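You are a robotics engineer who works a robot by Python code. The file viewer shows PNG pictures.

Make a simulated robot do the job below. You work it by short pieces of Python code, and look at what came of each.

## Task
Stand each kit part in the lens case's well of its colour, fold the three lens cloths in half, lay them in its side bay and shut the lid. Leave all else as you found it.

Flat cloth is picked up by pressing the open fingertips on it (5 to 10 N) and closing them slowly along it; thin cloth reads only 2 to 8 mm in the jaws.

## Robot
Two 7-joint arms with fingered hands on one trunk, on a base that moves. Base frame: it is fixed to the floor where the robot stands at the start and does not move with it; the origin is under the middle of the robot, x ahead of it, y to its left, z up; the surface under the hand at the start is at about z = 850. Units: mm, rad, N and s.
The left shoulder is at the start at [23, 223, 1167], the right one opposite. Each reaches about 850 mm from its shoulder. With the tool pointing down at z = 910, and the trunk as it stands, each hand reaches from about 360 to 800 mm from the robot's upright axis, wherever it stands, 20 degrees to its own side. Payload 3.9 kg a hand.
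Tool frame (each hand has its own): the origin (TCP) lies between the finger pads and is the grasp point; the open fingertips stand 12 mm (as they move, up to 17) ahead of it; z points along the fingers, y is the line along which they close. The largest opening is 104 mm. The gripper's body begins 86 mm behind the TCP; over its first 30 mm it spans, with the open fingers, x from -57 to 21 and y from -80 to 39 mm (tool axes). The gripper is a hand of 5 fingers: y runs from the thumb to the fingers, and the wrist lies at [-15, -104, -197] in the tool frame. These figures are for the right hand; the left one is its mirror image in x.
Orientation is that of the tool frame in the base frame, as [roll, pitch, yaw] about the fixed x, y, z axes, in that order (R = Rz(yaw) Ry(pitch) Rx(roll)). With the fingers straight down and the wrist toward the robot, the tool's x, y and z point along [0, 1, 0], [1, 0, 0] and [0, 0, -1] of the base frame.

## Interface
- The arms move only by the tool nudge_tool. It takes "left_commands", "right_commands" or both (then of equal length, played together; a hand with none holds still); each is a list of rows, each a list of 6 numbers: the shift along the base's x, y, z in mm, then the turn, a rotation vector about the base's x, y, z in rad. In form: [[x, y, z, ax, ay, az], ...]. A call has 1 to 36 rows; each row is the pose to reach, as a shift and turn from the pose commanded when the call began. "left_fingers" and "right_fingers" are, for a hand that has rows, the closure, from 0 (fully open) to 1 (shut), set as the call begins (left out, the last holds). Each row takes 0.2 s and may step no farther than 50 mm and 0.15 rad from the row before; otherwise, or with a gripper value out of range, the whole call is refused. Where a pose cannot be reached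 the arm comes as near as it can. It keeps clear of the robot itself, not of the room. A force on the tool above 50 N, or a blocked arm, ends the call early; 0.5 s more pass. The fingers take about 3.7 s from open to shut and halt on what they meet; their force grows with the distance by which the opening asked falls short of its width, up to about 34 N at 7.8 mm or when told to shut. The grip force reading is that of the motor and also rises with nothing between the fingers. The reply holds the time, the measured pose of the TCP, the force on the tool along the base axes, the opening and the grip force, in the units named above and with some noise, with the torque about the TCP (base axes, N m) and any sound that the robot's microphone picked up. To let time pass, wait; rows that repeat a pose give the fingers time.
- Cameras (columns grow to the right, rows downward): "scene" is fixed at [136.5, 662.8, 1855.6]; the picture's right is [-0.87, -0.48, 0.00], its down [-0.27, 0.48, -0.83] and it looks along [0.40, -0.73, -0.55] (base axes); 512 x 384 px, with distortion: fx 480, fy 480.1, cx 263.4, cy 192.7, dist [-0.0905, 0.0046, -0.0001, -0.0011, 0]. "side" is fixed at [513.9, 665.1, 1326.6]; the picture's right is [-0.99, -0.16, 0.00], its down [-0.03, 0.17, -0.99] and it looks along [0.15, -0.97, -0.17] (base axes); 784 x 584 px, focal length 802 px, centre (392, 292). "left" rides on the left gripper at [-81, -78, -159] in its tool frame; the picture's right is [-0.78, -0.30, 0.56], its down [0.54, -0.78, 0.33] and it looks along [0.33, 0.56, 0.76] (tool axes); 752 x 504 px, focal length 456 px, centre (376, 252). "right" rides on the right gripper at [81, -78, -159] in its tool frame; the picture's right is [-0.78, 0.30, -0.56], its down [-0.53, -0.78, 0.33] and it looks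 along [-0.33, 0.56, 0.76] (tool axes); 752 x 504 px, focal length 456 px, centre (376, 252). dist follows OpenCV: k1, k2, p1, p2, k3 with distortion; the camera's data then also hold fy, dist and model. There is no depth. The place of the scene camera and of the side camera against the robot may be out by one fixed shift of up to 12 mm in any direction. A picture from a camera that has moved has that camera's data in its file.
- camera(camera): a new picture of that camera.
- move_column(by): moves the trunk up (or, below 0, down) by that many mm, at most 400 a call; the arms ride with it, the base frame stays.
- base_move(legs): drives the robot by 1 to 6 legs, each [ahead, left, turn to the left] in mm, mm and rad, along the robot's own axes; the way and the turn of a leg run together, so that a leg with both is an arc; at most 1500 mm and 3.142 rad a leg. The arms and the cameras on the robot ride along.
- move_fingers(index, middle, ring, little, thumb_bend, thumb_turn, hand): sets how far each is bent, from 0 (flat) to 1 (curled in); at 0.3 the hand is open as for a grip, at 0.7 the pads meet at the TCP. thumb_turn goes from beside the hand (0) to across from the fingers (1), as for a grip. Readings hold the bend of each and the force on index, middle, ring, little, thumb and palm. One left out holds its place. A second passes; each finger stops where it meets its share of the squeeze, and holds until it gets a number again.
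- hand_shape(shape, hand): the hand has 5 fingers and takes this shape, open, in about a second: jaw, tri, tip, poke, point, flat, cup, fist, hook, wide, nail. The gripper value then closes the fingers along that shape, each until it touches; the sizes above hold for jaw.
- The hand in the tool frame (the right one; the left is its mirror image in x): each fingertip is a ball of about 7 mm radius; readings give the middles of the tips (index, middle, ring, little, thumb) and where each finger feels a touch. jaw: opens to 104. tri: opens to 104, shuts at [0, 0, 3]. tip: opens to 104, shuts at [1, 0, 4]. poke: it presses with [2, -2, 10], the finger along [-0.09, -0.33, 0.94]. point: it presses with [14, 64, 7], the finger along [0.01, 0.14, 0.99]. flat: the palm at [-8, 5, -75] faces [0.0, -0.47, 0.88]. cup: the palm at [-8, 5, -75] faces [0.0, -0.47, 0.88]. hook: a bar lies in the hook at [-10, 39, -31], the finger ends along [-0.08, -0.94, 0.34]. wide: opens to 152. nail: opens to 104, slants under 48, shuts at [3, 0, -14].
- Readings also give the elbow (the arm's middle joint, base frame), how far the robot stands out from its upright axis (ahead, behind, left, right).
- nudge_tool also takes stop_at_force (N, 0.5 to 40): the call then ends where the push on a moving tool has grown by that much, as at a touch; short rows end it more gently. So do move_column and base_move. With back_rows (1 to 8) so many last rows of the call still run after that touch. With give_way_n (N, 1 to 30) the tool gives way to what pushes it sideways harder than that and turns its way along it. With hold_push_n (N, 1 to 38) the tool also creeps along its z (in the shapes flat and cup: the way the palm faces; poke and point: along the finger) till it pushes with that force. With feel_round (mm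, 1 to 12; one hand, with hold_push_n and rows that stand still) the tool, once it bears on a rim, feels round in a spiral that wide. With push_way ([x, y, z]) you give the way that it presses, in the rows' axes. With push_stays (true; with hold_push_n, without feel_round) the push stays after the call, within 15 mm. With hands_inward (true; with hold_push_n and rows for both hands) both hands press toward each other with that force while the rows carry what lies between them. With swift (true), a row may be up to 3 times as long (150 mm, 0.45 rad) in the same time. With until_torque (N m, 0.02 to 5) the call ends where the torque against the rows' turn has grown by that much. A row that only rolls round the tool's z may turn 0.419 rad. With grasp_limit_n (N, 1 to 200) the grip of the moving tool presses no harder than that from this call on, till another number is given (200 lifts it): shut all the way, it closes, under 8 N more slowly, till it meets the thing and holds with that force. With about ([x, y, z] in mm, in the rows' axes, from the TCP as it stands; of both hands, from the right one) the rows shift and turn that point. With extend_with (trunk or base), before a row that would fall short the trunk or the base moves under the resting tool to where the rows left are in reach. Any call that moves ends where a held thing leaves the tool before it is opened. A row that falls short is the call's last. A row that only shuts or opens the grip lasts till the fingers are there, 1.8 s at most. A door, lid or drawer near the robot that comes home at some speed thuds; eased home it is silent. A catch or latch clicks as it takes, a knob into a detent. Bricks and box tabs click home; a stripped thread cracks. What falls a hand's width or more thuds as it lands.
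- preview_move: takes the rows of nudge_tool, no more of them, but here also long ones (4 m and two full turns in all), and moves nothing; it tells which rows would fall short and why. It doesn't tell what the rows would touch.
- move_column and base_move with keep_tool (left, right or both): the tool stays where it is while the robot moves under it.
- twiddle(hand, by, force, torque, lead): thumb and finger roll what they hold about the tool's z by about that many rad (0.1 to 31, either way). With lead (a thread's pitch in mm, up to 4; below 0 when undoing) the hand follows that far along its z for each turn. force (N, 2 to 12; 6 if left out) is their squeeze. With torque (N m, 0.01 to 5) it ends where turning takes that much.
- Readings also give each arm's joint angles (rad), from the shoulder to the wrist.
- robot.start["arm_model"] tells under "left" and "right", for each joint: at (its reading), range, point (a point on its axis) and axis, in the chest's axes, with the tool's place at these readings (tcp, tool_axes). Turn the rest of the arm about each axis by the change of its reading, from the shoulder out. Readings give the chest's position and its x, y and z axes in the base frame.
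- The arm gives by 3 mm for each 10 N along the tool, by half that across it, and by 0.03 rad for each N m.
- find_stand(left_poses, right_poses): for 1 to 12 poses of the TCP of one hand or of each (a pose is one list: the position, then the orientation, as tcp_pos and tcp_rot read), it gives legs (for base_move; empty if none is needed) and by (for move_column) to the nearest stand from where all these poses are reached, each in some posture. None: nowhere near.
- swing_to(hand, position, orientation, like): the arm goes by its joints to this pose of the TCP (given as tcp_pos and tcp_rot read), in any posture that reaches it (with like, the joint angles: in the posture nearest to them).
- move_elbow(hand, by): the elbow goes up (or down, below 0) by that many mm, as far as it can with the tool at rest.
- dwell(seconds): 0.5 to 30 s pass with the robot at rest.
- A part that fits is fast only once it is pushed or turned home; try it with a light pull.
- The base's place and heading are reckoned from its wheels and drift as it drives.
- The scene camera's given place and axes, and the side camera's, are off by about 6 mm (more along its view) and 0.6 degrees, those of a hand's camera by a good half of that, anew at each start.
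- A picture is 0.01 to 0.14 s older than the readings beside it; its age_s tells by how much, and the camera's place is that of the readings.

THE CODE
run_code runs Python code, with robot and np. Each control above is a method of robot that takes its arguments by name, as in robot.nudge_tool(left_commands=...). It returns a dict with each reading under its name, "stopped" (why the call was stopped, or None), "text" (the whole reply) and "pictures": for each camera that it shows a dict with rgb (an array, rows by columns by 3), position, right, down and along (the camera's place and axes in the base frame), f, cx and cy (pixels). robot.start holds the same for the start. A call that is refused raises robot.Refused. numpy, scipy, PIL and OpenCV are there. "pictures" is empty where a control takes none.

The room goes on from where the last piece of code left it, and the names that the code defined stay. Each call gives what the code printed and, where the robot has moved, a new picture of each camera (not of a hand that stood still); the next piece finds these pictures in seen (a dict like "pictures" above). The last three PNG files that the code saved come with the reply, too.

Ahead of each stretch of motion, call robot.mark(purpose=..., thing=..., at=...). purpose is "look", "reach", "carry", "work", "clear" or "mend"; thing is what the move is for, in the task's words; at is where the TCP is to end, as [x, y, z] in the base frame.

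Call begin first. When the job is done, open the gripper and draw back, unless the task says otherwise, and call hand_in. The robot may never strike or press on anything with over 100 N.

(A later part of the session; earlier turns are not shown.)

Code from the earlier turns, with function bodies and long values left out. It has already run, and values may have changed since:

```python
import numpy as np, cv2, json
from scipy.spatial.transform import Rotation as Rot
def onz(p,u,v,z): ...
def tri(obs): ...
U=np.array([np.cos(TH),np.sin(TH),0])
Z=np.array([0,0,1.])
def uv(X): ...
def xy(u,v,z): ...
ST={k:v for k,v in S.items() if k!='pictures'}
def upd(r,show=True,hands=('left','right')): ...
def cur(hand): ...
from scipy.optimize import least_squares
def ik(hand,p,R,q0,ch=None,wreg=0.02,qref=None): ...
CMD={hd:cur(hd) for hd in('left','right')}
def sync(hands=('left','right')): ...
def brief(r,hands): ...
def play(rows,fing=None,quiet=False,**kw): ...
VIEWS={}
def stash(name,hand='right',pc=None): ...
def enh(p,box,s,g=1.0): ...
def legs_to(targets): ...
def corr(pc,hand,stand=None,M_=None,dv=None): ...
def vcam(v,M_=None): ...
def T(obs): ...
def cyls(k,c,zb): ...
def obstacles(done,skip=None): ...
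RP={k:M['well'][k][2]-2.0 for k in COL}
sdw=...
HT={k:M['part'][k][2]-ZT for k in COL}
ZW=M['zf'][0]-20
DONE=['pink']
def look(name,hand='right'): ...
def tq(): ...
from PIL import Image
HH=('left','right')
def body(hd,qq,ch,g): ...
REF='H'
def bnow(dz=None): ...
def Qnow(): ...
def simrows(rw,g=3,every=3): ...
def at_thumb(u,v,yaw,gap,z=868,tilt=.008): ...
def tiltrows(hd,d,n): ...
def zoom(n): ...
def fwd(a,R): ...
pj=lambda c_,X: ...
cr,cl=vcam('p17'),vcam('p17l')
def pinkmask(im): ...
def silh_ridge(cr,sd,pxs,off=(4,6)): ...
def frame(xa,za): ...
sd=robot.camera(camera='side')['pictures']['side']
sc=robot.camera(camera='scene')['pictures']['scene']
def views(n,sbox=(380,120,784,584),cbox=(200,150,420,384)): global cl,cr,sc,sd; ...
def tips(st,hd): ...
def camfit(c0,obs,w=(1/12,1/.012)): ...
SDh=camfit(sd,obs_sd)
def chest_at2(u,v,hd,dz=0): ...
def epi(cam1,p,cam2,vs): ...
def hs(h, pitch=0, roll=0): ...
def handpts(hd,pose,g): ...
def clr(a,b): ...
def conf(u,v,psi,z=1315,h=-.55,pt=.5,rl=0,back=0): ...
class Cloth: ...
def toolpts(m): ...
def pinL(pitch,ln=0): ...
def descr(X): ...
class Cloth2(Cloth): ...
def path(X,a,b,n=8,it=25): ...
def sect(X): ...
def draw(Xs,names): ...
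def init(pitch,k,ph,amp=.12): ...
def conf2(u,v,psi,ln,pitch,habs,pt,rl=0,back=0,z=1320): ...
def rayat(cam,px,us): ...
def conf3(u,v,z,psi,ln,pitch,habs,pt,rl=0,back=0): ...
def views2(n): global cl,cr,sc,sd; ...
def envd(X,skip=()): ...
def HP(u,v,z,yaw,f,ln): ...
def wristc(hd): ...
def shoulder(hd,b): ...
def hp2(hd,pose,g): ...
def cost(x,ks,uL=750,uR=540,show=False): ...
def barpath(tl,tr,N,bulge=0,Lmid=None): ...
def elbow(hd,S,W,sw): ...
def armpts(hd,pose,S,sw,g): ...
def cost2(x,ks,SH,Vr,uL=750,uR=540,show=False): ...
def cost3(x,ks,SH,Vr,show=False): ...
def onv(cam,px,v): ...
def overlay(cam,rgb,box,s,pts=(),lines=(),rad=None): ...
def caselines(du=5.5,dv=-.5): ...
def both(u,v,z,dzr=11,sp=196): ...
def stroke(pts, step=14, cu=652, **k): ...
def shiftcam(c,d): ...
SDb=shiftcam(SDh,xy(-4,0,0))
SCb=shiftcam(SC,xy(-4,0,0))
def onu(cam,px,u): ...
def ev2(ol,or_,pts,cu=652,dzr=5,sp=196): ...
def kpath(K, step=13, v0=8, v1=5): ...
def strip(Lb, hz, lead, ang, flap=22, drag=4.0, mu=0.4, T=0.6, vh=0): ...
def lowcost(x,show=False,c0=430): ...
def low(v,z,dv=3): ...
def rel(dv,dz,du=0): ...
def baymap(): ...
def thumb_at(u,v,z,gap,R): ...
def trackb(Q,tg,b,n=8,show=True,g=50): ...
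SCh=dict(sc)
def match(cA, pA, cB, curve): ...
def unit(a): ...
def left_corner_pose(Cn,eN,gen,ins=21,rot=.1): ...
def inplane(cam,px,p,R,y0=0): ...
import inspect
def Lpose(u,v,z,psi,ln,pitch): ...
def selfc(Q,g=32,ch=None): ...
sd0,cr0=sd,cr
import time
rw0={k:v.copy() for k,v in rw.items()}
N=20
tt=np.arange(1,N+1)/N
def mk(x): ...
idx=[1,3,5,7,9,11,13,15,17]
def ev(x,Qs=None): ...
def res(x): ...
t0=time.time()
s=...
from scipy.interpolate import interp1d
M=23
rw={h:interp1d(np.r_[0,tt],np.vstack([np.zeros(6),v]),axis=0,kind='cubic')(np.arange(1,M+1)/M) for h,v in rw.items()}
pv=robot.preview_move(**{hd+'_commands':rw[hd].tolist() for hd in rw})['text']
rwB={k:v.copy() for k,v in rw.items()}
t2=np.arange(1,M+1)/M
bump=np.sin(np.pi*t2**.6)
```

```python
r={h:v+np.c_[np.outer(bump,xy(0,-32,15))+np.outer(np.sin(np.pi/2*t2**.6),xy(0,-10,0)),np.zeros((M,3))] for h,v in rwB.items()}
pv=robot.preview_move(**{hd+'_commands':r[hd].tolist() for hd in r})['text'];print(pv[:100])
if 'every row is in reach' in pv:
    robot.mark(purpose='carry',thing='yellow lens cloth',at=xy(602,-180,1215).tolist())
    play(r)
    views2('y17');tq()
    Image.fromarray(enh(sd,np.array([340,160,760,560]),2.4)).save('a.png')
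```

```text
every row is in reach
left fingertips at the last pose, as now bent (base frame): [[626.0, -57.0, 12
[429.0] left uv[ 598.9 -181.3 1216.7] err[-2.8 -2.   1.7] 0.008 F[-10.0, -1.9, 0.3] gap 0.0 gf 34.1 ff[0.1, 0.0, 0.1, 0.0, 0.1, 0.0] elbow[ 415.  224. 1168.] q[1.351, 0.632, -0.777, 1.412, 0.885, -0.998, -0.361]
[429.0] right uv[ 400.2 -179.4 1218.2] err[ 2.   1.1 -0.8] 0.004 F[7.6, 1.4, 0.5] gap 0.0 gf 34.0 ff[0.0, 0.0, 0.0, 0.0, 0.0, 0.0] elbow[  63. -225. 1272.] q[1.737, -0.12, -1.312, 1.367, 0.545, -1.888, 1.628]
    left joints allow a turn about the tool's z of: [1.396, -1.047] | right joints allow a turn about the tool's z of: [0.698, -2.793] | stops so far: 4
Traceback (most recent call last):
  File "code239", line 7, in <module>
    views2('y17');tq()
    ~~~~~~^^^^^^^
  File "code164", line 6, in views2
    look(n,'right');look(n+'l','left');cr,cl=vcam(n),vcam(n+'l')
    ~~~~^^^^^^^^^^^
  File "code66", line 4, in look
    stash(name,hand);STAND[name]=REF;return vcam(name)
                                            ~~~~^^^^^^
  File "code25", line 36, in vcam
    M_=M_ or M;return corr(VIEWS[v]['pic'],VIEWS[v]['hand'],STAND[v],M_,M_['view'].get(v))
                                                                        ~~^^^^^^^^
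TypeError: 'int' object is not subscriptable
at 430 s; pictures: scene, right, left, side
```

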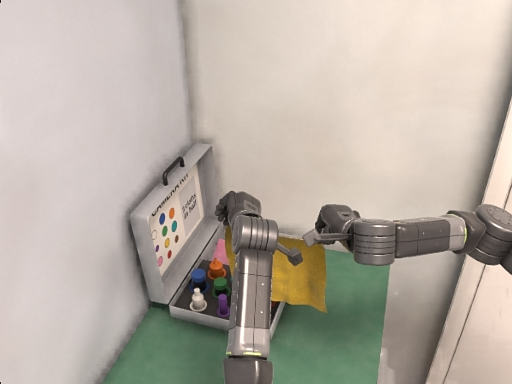

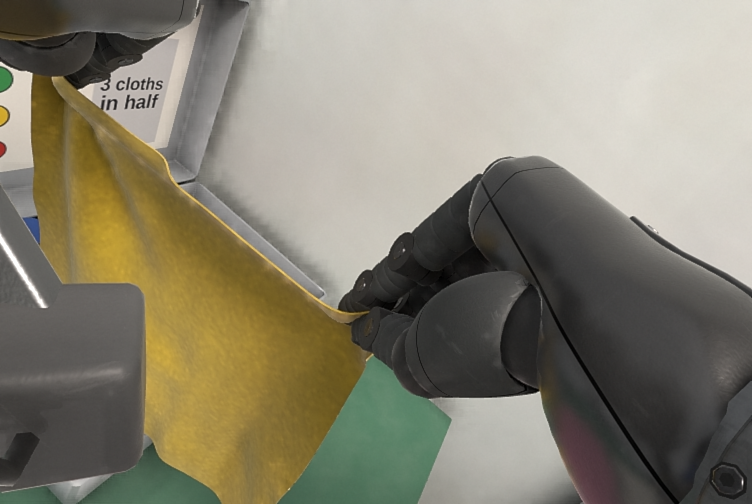

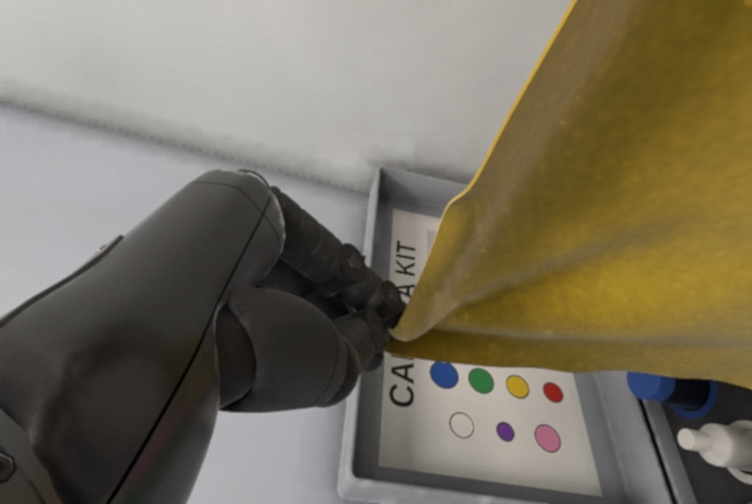

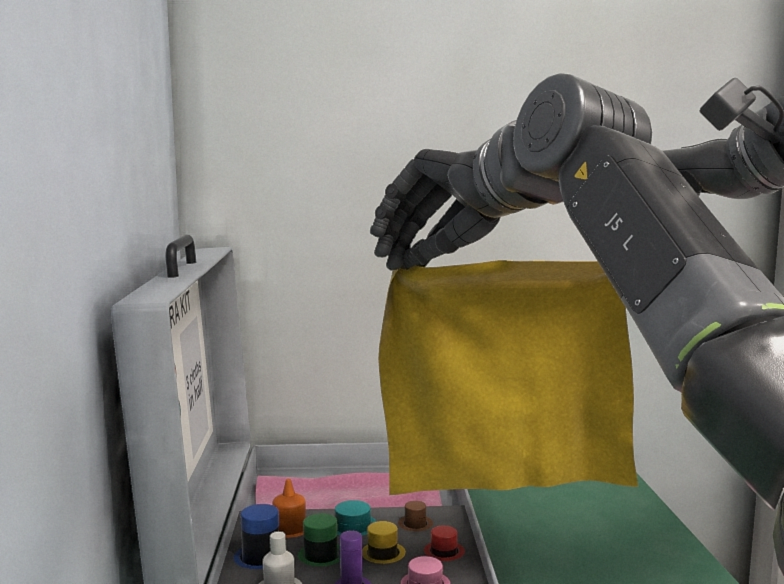

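```python
robot.mark(purpose='carry',thing='yellow lens cloth',at=xy(597,-180,1215).tolist())
play({'left':[np.r_[-U*5.5*k,0,0,0] for k in(.6,1)],'right':[np.r_[U*5.5*k-Z*0*k,0,0,0] for k in(.6,1)]})
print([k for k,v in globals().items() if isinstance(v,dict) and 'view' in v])
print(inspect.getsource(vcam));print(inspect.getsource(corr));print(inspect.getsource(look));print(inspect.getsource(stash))
import types
mine={'M','N','s','r','G','L','A','idx','tt','res','mk','ev','mid','dc','a','Q0','b0','bump','t2','pv','Q','E','Rg','Rr','Pr','d','c','out','h','px','f','n','t0','sh','rw0'}
def names(co):
    s_=set(co.co_names)
    for c_ in co.co_consts:
        if isinstance(c_,types.CodeType): s_|=names(c_)
    return s_
for k,v in list(globals().items()):
    if isinstance(v,types.FunctionType) and v.__globals__ is globals():
        u_=names(v.__code__)&mine
        if u_: print(k,u_,end='; ')
```

```text
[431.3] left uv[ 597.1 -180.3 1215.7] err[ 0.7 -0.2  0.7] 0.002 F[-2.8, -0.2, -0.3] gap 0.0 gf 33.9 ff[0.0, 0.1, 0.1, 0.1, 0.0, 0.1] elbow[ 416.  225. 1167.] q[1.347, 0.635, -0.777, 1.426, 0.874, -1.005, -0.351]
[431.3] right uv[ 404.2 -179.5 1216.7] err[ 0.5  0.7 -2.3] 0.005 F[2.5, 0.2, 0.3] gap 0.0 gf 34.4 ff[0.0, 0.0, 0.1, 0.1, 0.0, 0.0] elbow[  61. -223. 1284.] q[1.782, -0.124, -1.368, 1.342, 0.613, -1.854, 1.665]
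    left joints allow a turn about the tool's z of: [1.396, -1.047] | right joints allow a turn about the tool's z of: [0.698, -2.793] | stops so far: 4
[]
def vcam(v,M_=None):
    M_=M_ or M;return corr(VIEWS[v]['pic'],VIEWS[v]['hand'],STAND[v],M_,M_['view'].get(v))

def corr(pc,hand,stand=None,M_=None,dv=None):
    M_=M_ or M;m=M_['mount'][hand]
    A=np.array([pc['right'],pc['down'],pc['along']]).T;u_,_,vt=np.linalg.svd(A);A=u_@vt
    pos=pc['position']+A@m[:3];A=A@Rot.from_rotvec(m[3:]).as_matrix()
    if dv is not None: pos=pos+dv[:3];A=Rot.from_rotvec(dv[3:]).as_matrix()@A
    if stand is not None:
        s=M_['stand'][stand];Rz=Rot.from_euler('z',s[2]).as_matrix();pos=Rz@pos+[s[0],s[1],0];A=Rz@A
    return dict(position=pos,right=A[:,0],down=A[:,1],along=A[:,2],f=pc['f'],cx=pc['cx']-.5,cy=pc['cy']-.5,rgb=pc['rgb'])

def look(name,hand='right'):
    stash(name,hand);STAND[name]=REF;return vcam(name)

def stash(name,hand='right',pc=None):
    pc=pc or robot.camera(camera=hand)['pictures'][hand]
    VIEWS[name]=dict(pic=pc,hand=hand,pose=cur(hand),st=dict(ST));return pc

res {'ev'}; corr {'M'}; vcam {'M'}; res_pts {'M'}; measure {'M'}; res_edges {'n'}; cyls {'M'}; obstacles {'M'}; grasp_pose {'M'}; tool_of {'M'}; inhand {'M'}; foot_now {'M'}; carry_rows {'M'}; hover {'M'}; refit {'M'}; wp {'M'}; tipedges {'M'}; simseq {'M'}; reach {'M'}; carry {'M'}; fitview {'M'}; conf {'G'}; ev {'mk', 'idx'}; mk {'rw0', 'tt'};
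at 431 s; pictures: scene, right, side
```

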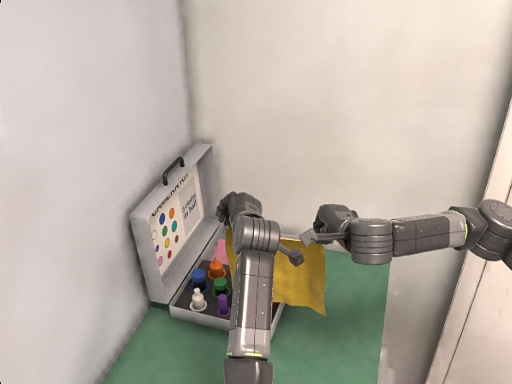

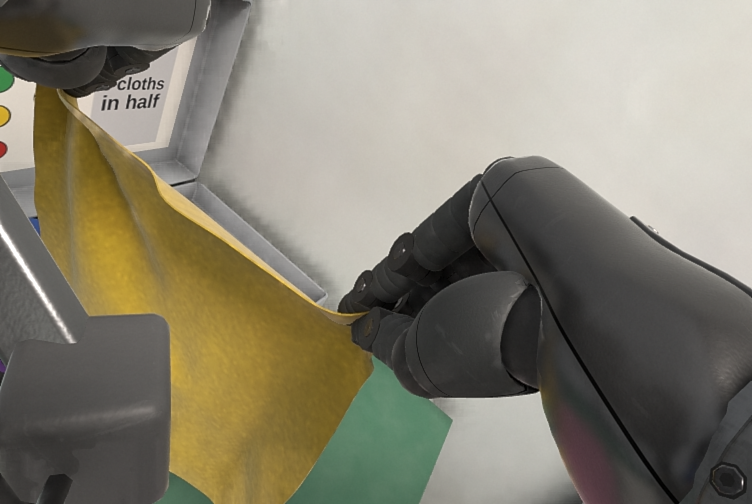

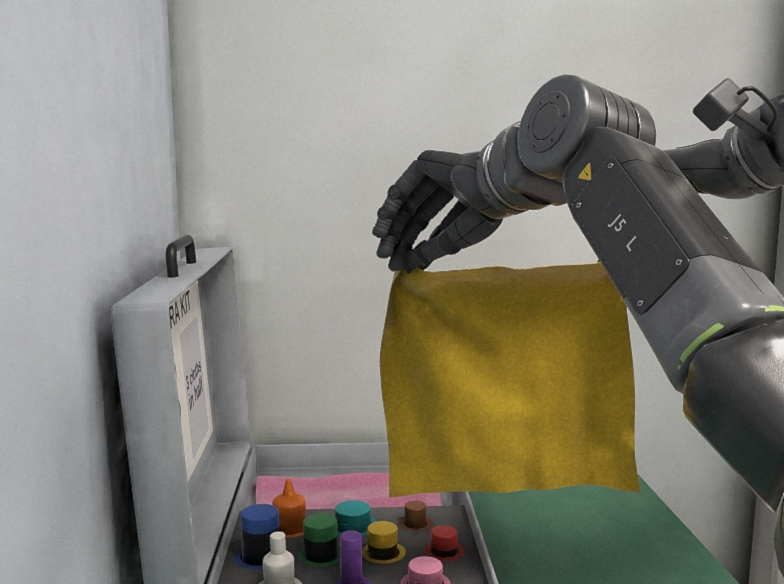

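```python
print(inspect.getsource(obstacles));print(REF,DONE)
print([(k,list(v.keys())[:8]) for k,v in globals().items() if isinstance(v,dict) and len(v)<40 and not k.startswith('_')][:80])
def getmount(cc,raw):
    A_=np.array([raw['right'],raw['down'],raw['along']]).T;u_,_,vt=np.linalg.svd(A_);A_=u_@vt
    B_=np.array([cc['right'],cc['down'],cc['along']]).T
    return np.r_[A_.T@(cc['position']-raw['position']),Rot.from_matrix(A_.T@B_).as_rotvec()]
print(getmount(cr0,VIEWS['y13']['pic']),getmount(cr,VIEWS['y16']['pic']),getmount(cl,VIEWS['y16l']['pic']))
```

```text
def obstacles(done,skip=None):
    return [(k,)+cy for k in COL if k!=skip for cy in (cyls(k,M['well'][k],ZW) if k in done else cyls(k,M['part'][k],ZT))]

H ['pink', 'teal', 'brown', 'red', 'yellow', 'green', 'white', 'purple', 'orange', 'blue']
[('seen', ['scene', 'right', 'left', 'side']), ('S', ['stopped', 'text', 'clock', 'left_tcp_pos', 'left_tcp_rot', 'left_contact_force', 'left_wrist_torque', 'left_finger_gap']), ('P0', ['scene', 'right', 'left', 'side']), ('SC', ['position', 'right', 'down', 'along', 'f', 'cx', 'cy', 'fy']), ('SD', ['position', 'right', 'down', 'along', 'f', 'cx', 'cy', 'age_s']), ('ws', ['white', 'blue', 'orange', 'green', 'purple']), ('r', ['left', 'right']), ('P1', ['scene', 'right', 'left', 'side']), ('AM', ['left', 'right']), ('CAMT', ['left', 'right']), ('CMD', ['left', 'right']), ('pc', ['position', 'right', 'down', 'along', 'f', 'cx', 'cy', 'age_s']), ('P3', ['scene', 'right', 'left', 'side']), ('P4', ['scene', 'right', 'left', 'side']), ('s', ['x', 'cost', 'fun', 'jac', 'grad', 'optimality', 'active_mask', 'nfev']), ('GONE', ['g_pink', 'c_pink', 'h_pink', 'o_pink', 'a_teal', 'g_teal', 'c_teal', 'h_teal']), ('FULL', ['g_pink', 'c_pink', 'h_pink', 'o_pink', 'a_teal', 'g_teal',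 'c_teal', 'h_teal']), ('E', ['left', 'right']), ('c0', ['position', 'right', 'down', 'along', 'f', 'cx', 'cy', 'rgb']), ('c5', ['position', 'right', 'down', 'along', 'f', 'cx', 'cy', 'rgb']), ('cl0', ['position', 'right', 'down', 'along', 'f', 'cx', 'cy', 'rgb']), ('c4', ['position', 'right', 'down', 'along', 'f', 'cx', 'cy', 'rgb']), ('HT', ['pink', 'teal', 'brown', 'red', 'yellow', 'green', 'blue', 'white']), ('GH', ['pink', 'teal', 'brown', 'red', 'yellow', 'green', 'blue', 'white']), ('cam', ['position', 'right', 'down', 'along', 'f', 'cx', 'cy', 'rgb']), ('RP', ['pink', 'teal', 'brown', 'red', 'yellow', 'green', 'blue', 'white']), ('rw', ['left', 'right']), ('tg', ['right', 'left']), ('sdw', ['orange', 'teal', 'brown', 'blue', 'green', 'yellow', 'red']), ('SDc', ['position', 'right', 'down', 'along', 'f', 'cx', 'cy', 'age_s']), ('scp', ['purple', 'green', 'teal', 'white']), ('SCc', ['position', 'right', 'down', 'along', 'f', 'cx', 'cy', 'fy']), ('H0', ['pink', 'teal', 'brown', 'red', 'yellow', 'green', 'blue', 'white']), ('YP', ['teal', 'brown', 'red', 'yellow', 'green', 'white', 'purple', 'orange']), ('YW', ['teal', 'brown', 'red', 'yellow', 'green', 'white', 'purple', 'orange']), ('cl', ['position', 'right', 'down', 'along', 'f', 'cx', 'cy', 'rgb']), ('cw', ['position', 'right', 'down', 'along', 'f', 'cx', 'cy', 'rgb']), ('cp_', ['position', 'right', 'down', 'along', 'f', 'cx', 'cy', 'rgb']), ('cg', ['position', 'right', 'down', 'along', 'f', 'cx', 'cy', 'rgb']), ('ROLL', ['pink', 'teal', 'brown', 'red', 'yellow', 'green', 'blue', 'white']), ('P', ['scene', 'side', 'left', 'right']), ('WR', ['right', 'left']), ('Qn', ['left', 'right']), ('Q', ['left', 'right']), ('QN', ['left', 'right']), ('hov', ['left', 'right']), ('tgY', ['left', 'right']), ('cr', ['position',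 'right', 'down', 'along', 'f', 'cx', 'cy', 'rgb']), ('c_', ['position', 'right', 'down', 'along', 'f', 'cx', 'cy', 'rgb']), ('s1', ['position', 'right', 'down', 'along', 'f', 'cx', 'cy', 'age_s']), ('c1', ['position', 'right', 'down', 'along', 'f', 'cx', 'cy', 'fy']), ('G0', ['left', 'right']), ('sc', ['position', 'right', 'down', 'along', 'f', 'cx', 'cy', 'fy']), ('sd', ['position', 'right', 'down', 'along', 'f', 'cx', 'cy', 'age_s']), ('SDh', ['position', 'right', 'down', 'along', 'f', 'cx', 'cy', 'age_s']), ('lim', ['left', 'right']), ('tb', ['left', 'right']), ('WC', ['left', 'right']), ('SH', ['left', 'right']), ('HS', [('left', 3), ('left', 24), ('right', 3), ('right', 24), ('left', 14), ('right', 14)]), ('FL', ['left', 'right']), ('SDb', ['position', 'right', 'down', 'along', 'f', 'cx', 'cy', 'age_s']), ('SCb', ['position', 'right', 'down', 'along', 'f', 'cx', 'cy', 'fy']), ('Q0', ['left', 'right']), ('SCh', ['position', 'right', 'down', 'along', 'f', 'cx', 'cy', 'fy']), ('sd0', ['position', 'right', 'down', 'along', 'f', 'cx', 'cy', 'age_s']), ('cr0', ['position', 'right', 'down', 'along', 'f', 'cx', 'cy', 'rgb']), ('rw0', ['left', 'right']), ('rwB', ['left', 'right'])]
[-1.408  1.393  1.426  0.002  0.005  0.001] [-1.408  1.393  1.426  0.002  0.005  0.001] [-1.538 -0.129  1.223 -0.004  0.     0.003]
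at 431 s; pictures: none, as the robot has not moved
```

```python
import gc
mR,mL=getmount(cr0,VIEWS['y13']['pic']),getmount(cl,VIEWS['y16l']['pic'])
old=[o for o in gc.get_objects() if isinstance(o,dict) and 'well' in o and 'mount' in o];print(len(old))
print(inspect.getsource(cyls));print(HT,ZW,RP,sdw)
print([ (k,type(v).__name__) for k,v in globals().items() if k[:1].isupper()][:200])
```

```text
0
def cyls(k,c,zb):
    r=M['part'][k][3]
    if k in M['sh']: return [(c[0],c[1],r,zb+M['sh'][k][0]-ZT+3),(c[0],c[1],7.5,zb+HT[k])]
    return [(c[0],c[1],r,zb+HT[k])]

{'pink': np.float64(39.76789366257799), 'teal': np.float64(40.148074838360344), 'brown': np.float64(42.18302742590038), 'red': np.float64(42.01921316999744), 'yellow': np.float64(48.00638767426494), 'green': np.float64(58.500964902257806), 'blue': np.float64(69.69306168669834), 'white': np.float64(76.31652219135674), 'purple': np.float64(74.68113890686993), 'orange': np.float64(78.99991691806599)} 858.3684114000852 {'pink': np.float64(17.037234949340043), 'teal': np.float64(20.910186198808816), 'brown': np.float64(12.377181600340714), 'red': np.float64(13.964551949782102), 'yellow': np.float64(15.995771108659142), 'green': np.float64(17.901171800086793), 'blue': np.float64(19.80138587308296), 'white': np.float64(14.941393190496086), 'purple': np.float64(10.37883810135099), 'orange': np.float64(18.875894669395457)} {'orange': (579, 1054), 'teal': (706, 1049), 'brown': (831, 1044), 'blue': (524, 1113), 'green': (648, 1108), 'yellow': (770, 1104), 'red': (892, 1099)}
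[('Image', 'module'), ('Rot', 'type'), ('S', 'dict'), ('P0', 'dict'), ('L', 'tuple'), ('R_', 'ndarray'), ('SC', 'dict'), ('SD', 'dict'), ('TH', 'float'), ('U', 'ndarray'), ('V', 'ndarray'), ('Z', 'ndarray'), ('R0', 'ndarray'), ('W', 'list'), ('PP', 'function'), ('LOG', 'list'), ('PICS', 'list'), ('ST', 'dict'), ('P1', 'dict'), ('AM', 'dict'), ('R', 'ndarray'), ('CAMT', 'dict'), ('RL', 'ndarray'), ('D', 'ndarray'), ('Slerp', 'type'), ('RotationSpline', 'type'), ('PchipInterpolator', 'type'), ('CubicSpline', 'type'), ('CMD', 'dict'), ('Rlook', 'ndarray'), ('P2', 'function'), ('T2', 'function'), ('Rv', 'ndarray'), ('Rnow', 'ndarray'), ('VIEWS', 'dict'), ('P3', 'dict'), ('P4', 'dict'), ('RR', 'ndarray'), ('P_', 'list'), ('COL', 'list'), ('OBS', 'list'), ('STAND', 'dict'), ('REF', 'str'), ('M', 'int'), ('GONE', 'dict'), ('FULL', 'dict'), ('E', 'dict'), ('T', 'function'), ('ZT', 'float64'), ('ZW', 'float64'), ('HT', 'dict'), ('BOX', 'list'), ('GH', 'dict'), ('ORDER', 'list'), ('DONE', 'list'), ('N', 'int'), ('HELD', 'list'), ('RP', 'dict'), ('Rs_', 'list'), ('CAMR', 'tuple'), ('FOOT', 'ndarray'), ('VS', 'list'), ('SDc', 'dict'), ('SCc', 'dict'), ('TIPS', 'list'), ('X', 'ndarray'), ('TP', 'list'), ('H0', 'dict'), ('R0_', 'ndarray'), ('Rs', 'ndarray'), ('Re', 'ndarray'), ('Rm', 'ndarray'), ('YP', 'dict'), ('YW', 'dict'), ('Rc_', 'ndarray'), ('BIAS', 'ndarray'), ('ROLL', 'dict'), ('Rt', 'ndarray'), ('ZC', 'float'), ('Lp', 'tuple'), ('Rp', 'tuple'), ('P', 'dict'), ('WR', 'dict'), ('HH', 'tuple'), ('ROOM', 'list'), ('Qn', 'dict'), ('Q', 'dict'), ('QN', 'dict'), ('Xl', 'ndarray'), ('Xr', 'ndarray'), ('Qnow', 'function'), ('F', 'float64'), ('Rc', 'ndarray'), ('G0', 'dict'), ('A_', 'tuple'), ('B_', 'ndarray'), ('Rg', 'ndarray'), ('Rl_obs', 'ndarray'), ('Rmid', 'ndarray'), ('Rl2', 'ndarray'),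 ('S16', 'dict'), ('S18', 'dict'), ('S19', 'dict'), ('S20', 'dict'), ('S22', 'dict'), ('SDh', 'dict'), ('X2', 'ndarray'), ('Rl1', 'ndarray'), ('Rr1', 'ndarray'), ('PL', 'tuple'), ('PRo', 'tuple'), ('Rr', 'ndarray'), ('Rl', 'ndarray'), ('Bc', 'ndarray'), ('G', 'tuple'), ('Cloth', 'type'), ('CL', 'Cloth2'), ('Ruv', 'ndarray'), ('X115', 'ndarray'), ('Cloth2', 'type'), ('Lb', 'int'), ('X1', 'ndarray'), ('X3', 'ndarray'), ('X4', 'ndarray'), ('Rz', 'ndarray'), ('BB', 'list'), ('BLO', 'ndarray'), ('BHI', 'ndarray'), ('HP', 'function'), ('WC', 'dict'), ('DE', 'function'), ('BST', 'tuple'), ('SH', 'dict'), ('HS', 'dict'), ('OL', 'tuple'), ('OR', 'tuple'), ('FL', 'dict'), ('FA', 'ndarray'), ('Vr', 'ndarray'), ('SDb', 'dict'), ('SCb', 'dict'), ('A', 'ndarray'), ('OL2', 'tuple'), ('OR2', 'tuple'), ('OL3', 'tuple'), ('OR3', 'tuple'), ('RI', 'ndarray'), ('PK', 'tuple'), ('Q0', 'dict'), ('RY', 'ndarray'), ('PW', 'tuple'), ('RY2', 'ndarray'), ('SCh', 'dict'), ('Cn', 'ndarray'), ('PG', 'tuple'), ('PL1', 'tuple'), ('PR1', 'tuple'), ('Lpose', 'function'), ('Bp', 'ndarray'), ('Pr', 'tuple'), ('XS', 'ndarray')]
at 431 s; pictures: none, as the robot has not moved
```

```python
M={'mount':{'right':mR,'left':mL},'stand':{REF:np.zeros(3)},'view':{}}
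spx=dict(blue=(260,512),orange=(288,481),teal=(353,508),brown=(415,506),green=(320,520),yellow=(382,527),red=(444,532),white=(278,536),purple=(351,536),pink=(425,565))
cpx=dict(blue=(198,272),orange=(217,260),teal=(240,272),brown=(265,278),green=(220,282),yellow=(243,290),red=(267,296),white=(196,289),purple=(223,296),pink=(250,311))
OBSX=[]
for k in spx:
    X_,e_=tri([(SDh,*spx[k]),(SCh,*cpx[k])]);zt=ZW+HT[k];print(k,uv(X_).round(),round(zt),e_)
    p_=X_-U*1.5
    if k in('orange','white'): OBSX+= [(k,p_[0],p_[1],RP[k],zt-22),(k,p_[0],p_[1],7.5,zt)]
    else: OBSX.append((k,p_[0],p_[1],RP[k],zt))
def obstacles(done=None,skip=None): return OBSX
views2('y17');tq()
vv=uv(cur('left')[0])[1]
for px in [(389,497),(637,491),(515,492),(380,370),(634,400),(500,268)]: print(px,uv(onv(SDh,px,vv)).round())
print(uv(cur('left')[0]),uv(cur('right')[0]))
Image.fromarray(enh(sd,np.array([340,200,700,540]),3)).save('a.png')
Image.fromarray(enh(sc,np.array([190,170,390,340]),5)).save('b.png')
```

```text
blue [ 753. -285.  932.] 928 [2.8, 2.8]
orange [ 723. -347.  937.] 937 [1.8, 1.8]
teal [ 652. -349.  904.] 899 [2.6, 2.6]
brown [ 577. -348.  903.] 901 [0.6, 0.6]
green [ 686. -276.  924.] 917 [0.1, 0.1]
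yellow [ 619. -275.  914.] 906 [0.3, 0.3]
red [ 551. -281.  903.] 900 [0.7, 0.7]
white [ 727. -214.  940.] 935 [2.8, 2.8]
purple [ 653. -217.  935.] 933 [0.8, 0.8]
pink [ 578. -217.  901.] 898 [1.1, 1.1]
left torque in tool [-0.06  0.07 -0.04] F [-2.3 -0.4 -1.6]
right torque in tool [ 0.08  0.02 -0.02] F [2.1 1.2 0.6]
(389, 497) [ 616. -180.  992.]
(637, 491) [ 375. -180.  991.]
(515, 492) [ 494. -180.  994.]
(380, 370) [ 623. -180. 1118.]
(634, 400) [ 382. -180. 1083.]
(500, 268) [ 513. -180. 1212.]
[ 597.135 -180.315 1215.7  ] [ 404.153 -179.457 1216.7  ]
at 432 s; pictures: a.png, b.png
```

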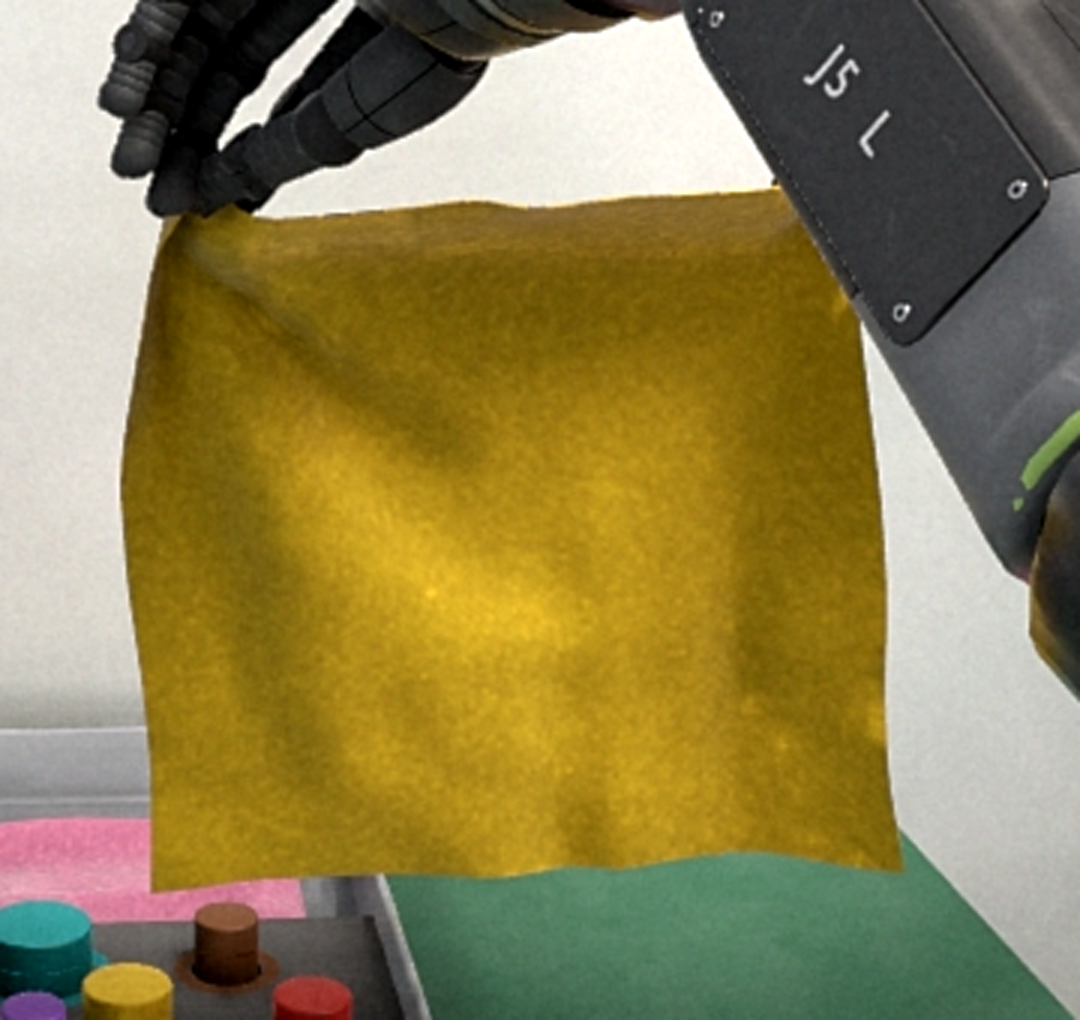

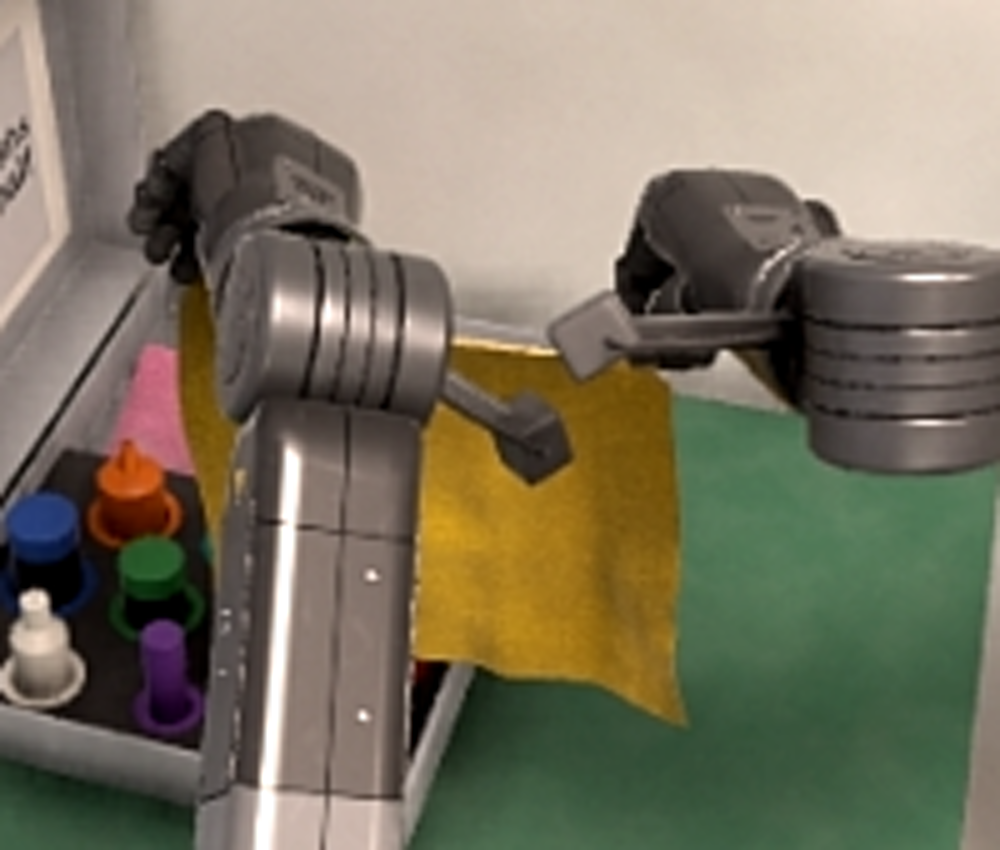

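```python
print(T([(SDh,640,490.5),(SCh,326.8,314.7)]))
lg=legs_to([(55,-122,-.76)]);print(lg)
robot.mark(purpose='carry',thing='yellow lens cloth',at=xy(722,-424,1215).tolist())
r_=upd(robot.base_move(legs=lg),False);sync();brief(r_,HH);print(r_['stopped'],bnow())
views2('y18')
Image.fromarray(overlay(SDh,sd['rgb'],np.array([100,200,600,584]),2.2,lines=caselines(),pts=list(tips(ST,'left'))+list(tips(ST,'right')))).save('a.png')
```

```text
(array([ 371.7, -179.4,  991.4]), [0.6, 0.6])
[[258.81712451062054, -91.23165672330614, -0.0040000000000000036]]
[434.1] left uv[ 717.  -422.2 1212.8] err[0. 0. 0.] 0.000 F[-3.8, -0.7, -0.4] gap 0.0 gf 34.1 ff[0.0, 0.1, 0.0, 0.1, 0.0, 0.0] elbow[ 538.  -14. 1166.] q[1.344, 0.635, -0.78, 1.426, 0.871, -1.007, -0.349]
[434.1] right uv[ 525.2 -419.4 1216.8] err[0. 0. 0.] 0.000 F[2.8, 0.2, 0.1] gap 0.0 gf 33.9 ff[0.1, 0.0, 0.0, 0.0, 0.1, 0.1] elbow[ 181. -459. 1284.] q[1.78, -0.126, -1.367, 1.339, 0.607, -1.85, 1.667]
    stops so far: 4
None (np.float64(51.510646477225876), np.float64(-114.24453290857404), -0.76, 50.299999999999955)
at 436 s; pictures: scene, right, left, side, a.png
```

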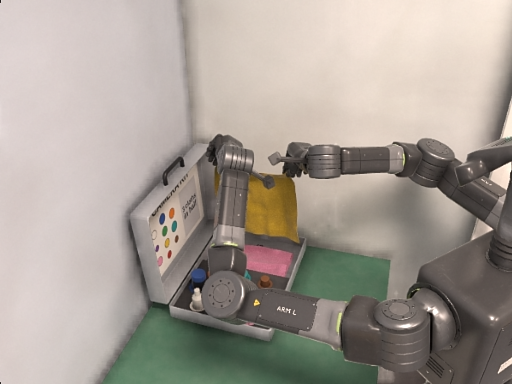

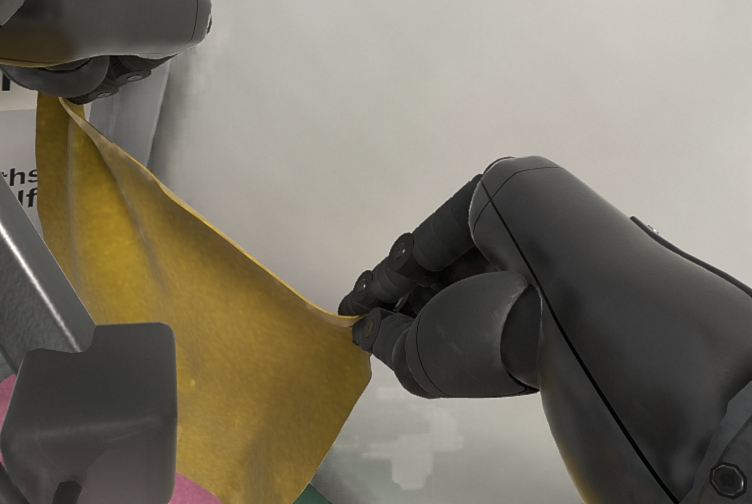

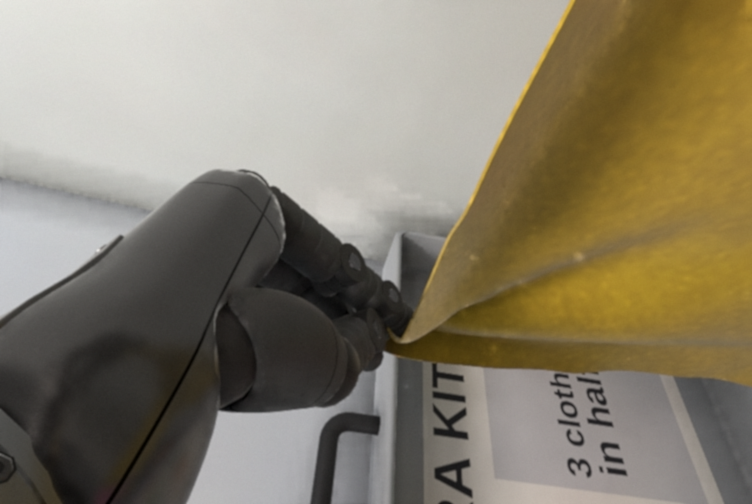

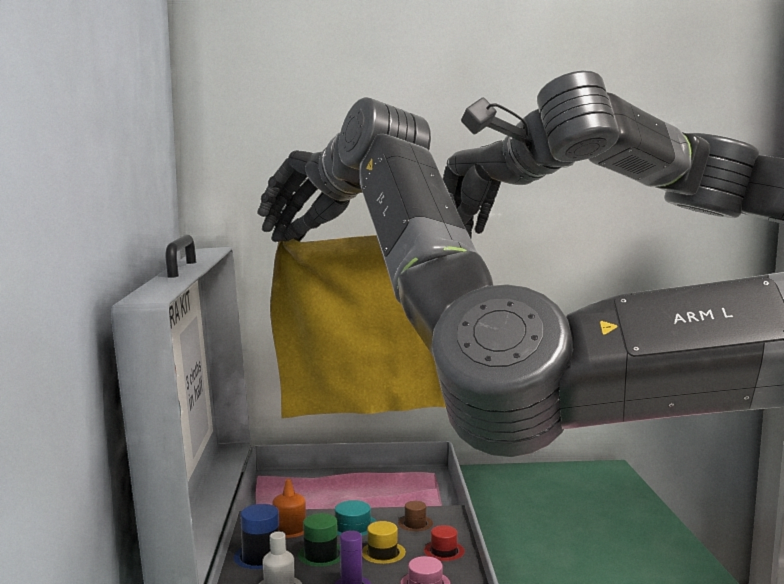

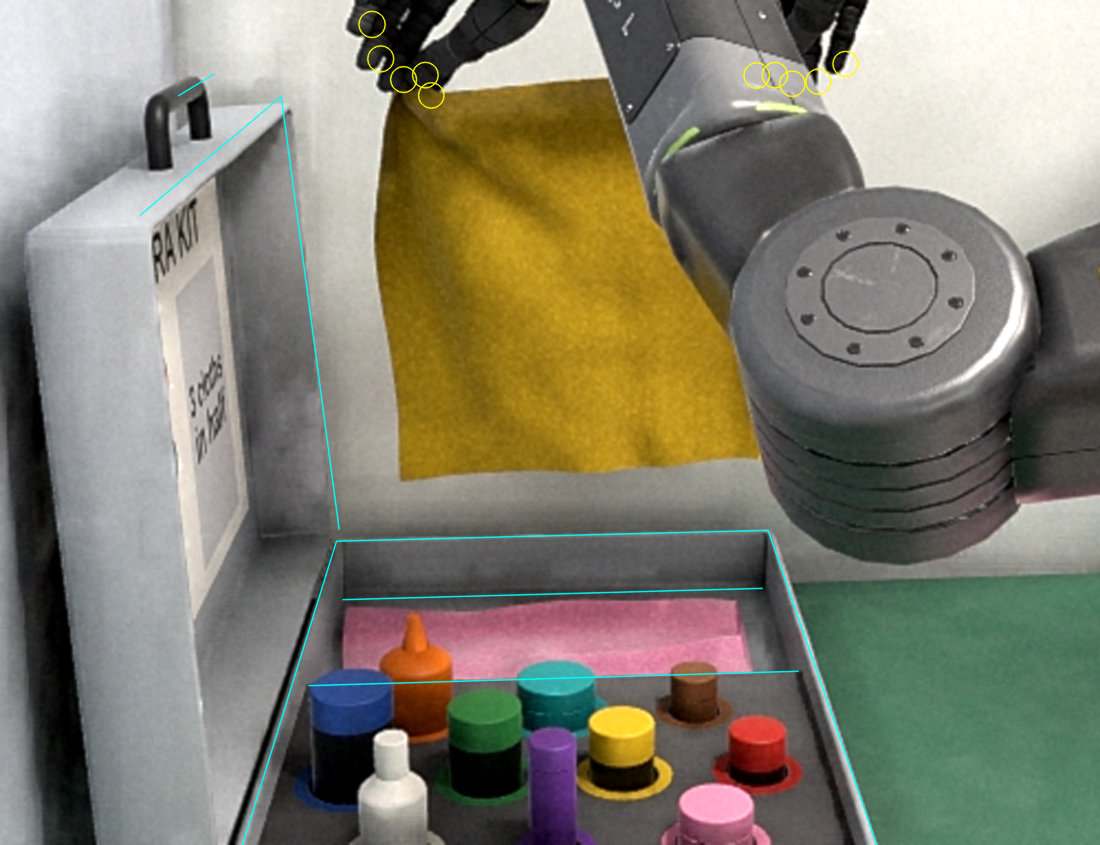

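```python
print(uv(SDb['position']-SDh['position']),uv(SCb['position']-SCh['position']))
Image.fromarray(np.hstack([overlay(SDb,sd['rgb'],np.array([240,150,340,260]),5,pts=list(tips(ST,'left'))),overlay(SDb,sd['rgb'],np.array([430,150,530,260]),5,pts=list(tips(ST,'right')))])).save('a.png')
Image.fromarray(overlay(cl,cl['rgb'],np.array([300,150,752,504]),2.2,lines=caselines())).save('b.png')
Image.fromarray(overlay(SCb,sc['rgb'],np.array([190,120,330,280]),6,pts=list(tips(ST,'left'))+list(tips(ST,'right')))).save('c.png')
```

```text
[-4. -0.  0.] [-4. -0.  0.]
at 436 s; pictures: a.png, b.png, c.png
```

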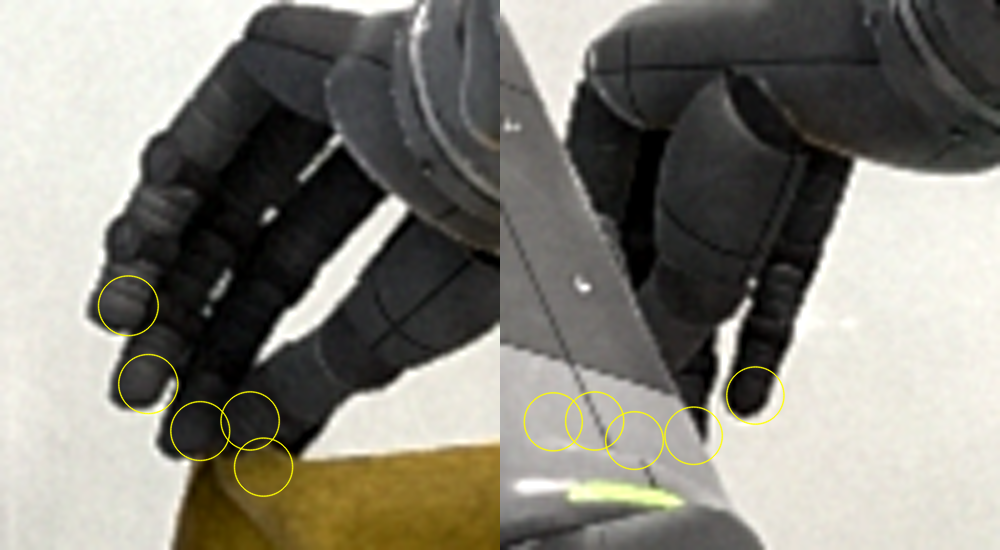

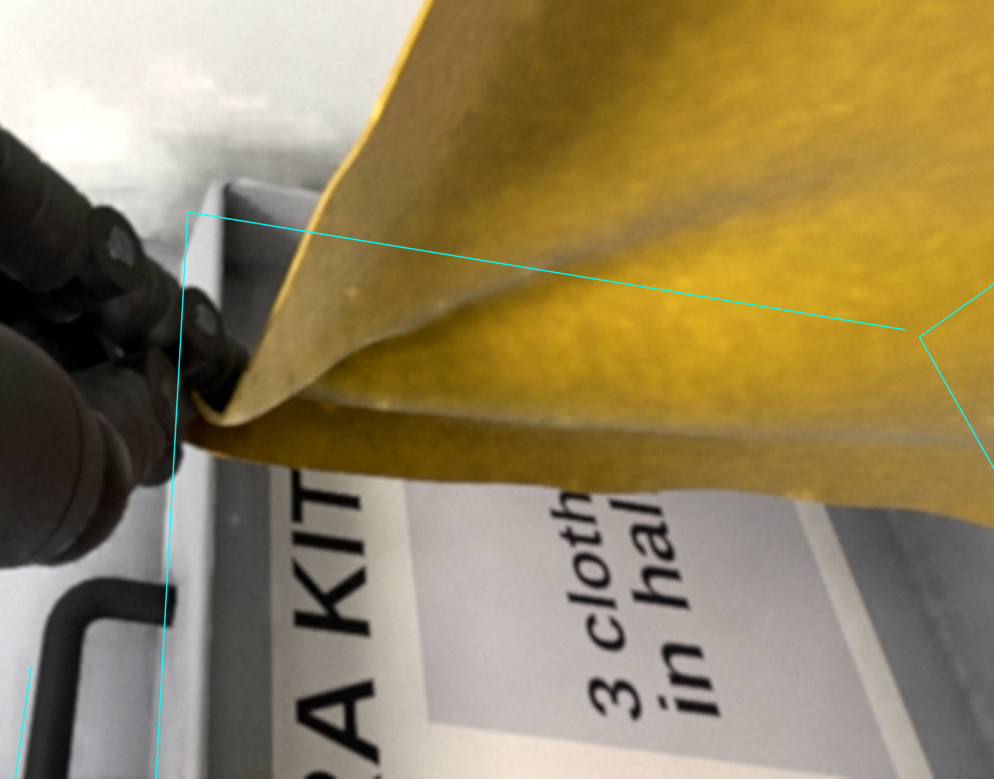

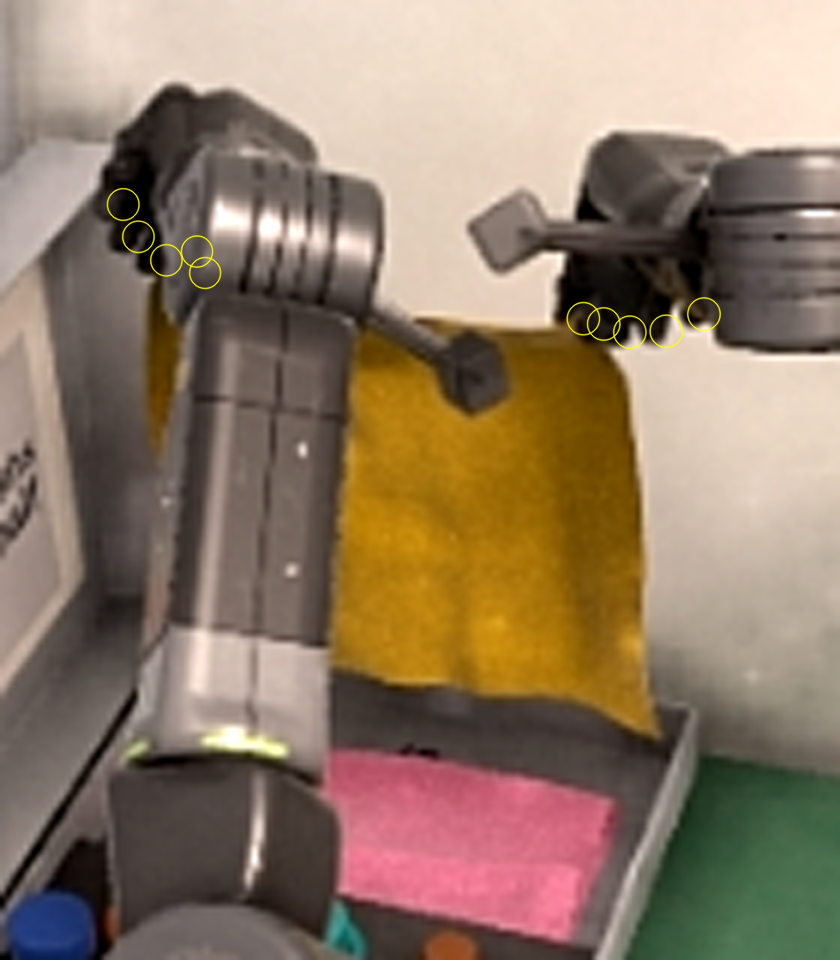

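```python
for c_ in(SDb,SCb): c_['position']=c_['position']-U*2.3
print('lid corner',T([(cl,300+228/2.2,150+181/2.2),(SDb,232.5,249.5)]))
print('lid corner fixed cams',T([(SCb,212.5,145.5),(SDb,232.5,249.5)]))
print('handle leg',T([(cl,300+165/2.2,150+605/2.2),(SDb,191,262)]))
print('case near far corner',T([(SCb,305.8,238),(SDb,450,441.5)]))
print('bottom corners',T([(SCb,299.5,242.8),(cr,0,0)])[0] if 0 else '', uv(onz(SCb,299.5,242.8,991)).round(),uv(onv(SDb,(282,418),-422)).round())
print(uv(SDb['position']-SDh['position']))
SPY=192
rw=stroke([(-426,1085),(-434,1066),(-545,954)],cu=649,dzr=3,sp=SPY);print(len(rw['left']));simrows(rw,3,5)
```

```text
lid corner (array([ 804. , -577.1, 1179.4]), [1.1, 1.1])
lid corner fixed cams (array([ 803.8, -571.5, 1181.4]), [0.4, 0.4])
handle leg (array([ 833.6, -431.7, 1185.1]), [0.4, 0.4])
case near far corner (array([ 501.3, -565.9,  897.4]), [0.7, 0.7])
bottom corners  [ 492. -425.  991.] [ 730. -422.  989.]
[-6.3 -0.   0. ]
23
row3 self 7 (35,36)
      l [ 1.27  0.64 -0.79  1.4   0.85 -0.92 -0.36] sw0.95 el [ 538.   -9. 1145.] hand 44lidtop#12 arm 158lidtop#0 err 0
      r [ 1.71 -0.13 -1.43  1.32  0.56 -1.79  1.7 ] sw1.54 el [ 189. -460. 1260.] hand 139rwall#14 arm 63rwall#4 err 0
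row8 self 7 (35,36)
      l [ 1.15  0.65 -0.8   1.36  0.81 -0.77 -0.38] sw0.97 el [ 531.   -0. 1114.] hand 42lidtop#13 arm 137lidtop#0 err 0
      r [ 1.6  -0.15 -1.52  1.28  0.49 -1.72  1.78] sw1.54 el [ 195. -456. 1223.] hand 136rwall#14 arm 67rwall#4 err 0
row13 self 7 (35,36)
      l [ 1.09  0.55 -0.83  1.24  0.73 -0.64 -0.38] sw0.97 el [ 519.  -24. 1092.] hand 66lidback#12 arm 143lidtop#0 err 0
      r [ 1.51 -0.1  -1.59  1.27  0.42 -1.62  1.83] sw1.54 el [ 184. -470. 1192.] hand 107rwall#14 arm 53rwall#4 err 0
row18 self 6 (38,36)
      l [ 1.1   0.39 -0.87  0.98  0.7  -0.5  -0.43] sw0.94 el [ 500.  -75. 1084.] hand 55lidright#8 arm 123purple#1 err 0
      r [ 1.44 -0.03 -1.64  1.21  0.37 -1.48  1.84] sw1.55 el [ 169. -486. 1168.] hand 58rwall#14 arm 37rwall#4 err 0
row23 self -1 (38,36)
      l [ 1.16  0.21 -0.93  0.63  0.85 -0.32 -0.61] sw0.94 el [ 476. -130. 1094.] hand 21lidright#8 arm 118purple#1 err 0
      r [ 1.38  0.   -1.68  1.11  0.33 -1.34  1.85] sw1.56 el [ 159. -492. 1149.] hand 17rwall#14 arm 31rwall#4 err 0
every row is in reach
left fingertips at the last pose, as now bent (base frame): [[842.0, -379.0, 949.0], [854.0, -366.0, 959.0], [865.0, -361.0, 971.0], [867.0, -355.0, 989.0], [845.0, -378.0, 960.0]]
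right fingertips at the last pose, as now bent (base frame): [[668.0, -414.0, 957.0], [649.0, -422.0, 952.0], [635.0, -430.0, 952.0], [620.0, -436.0, 962.0], [658.0, -414.0, 958.0]]
at 437 s; pictures: scene, side
```

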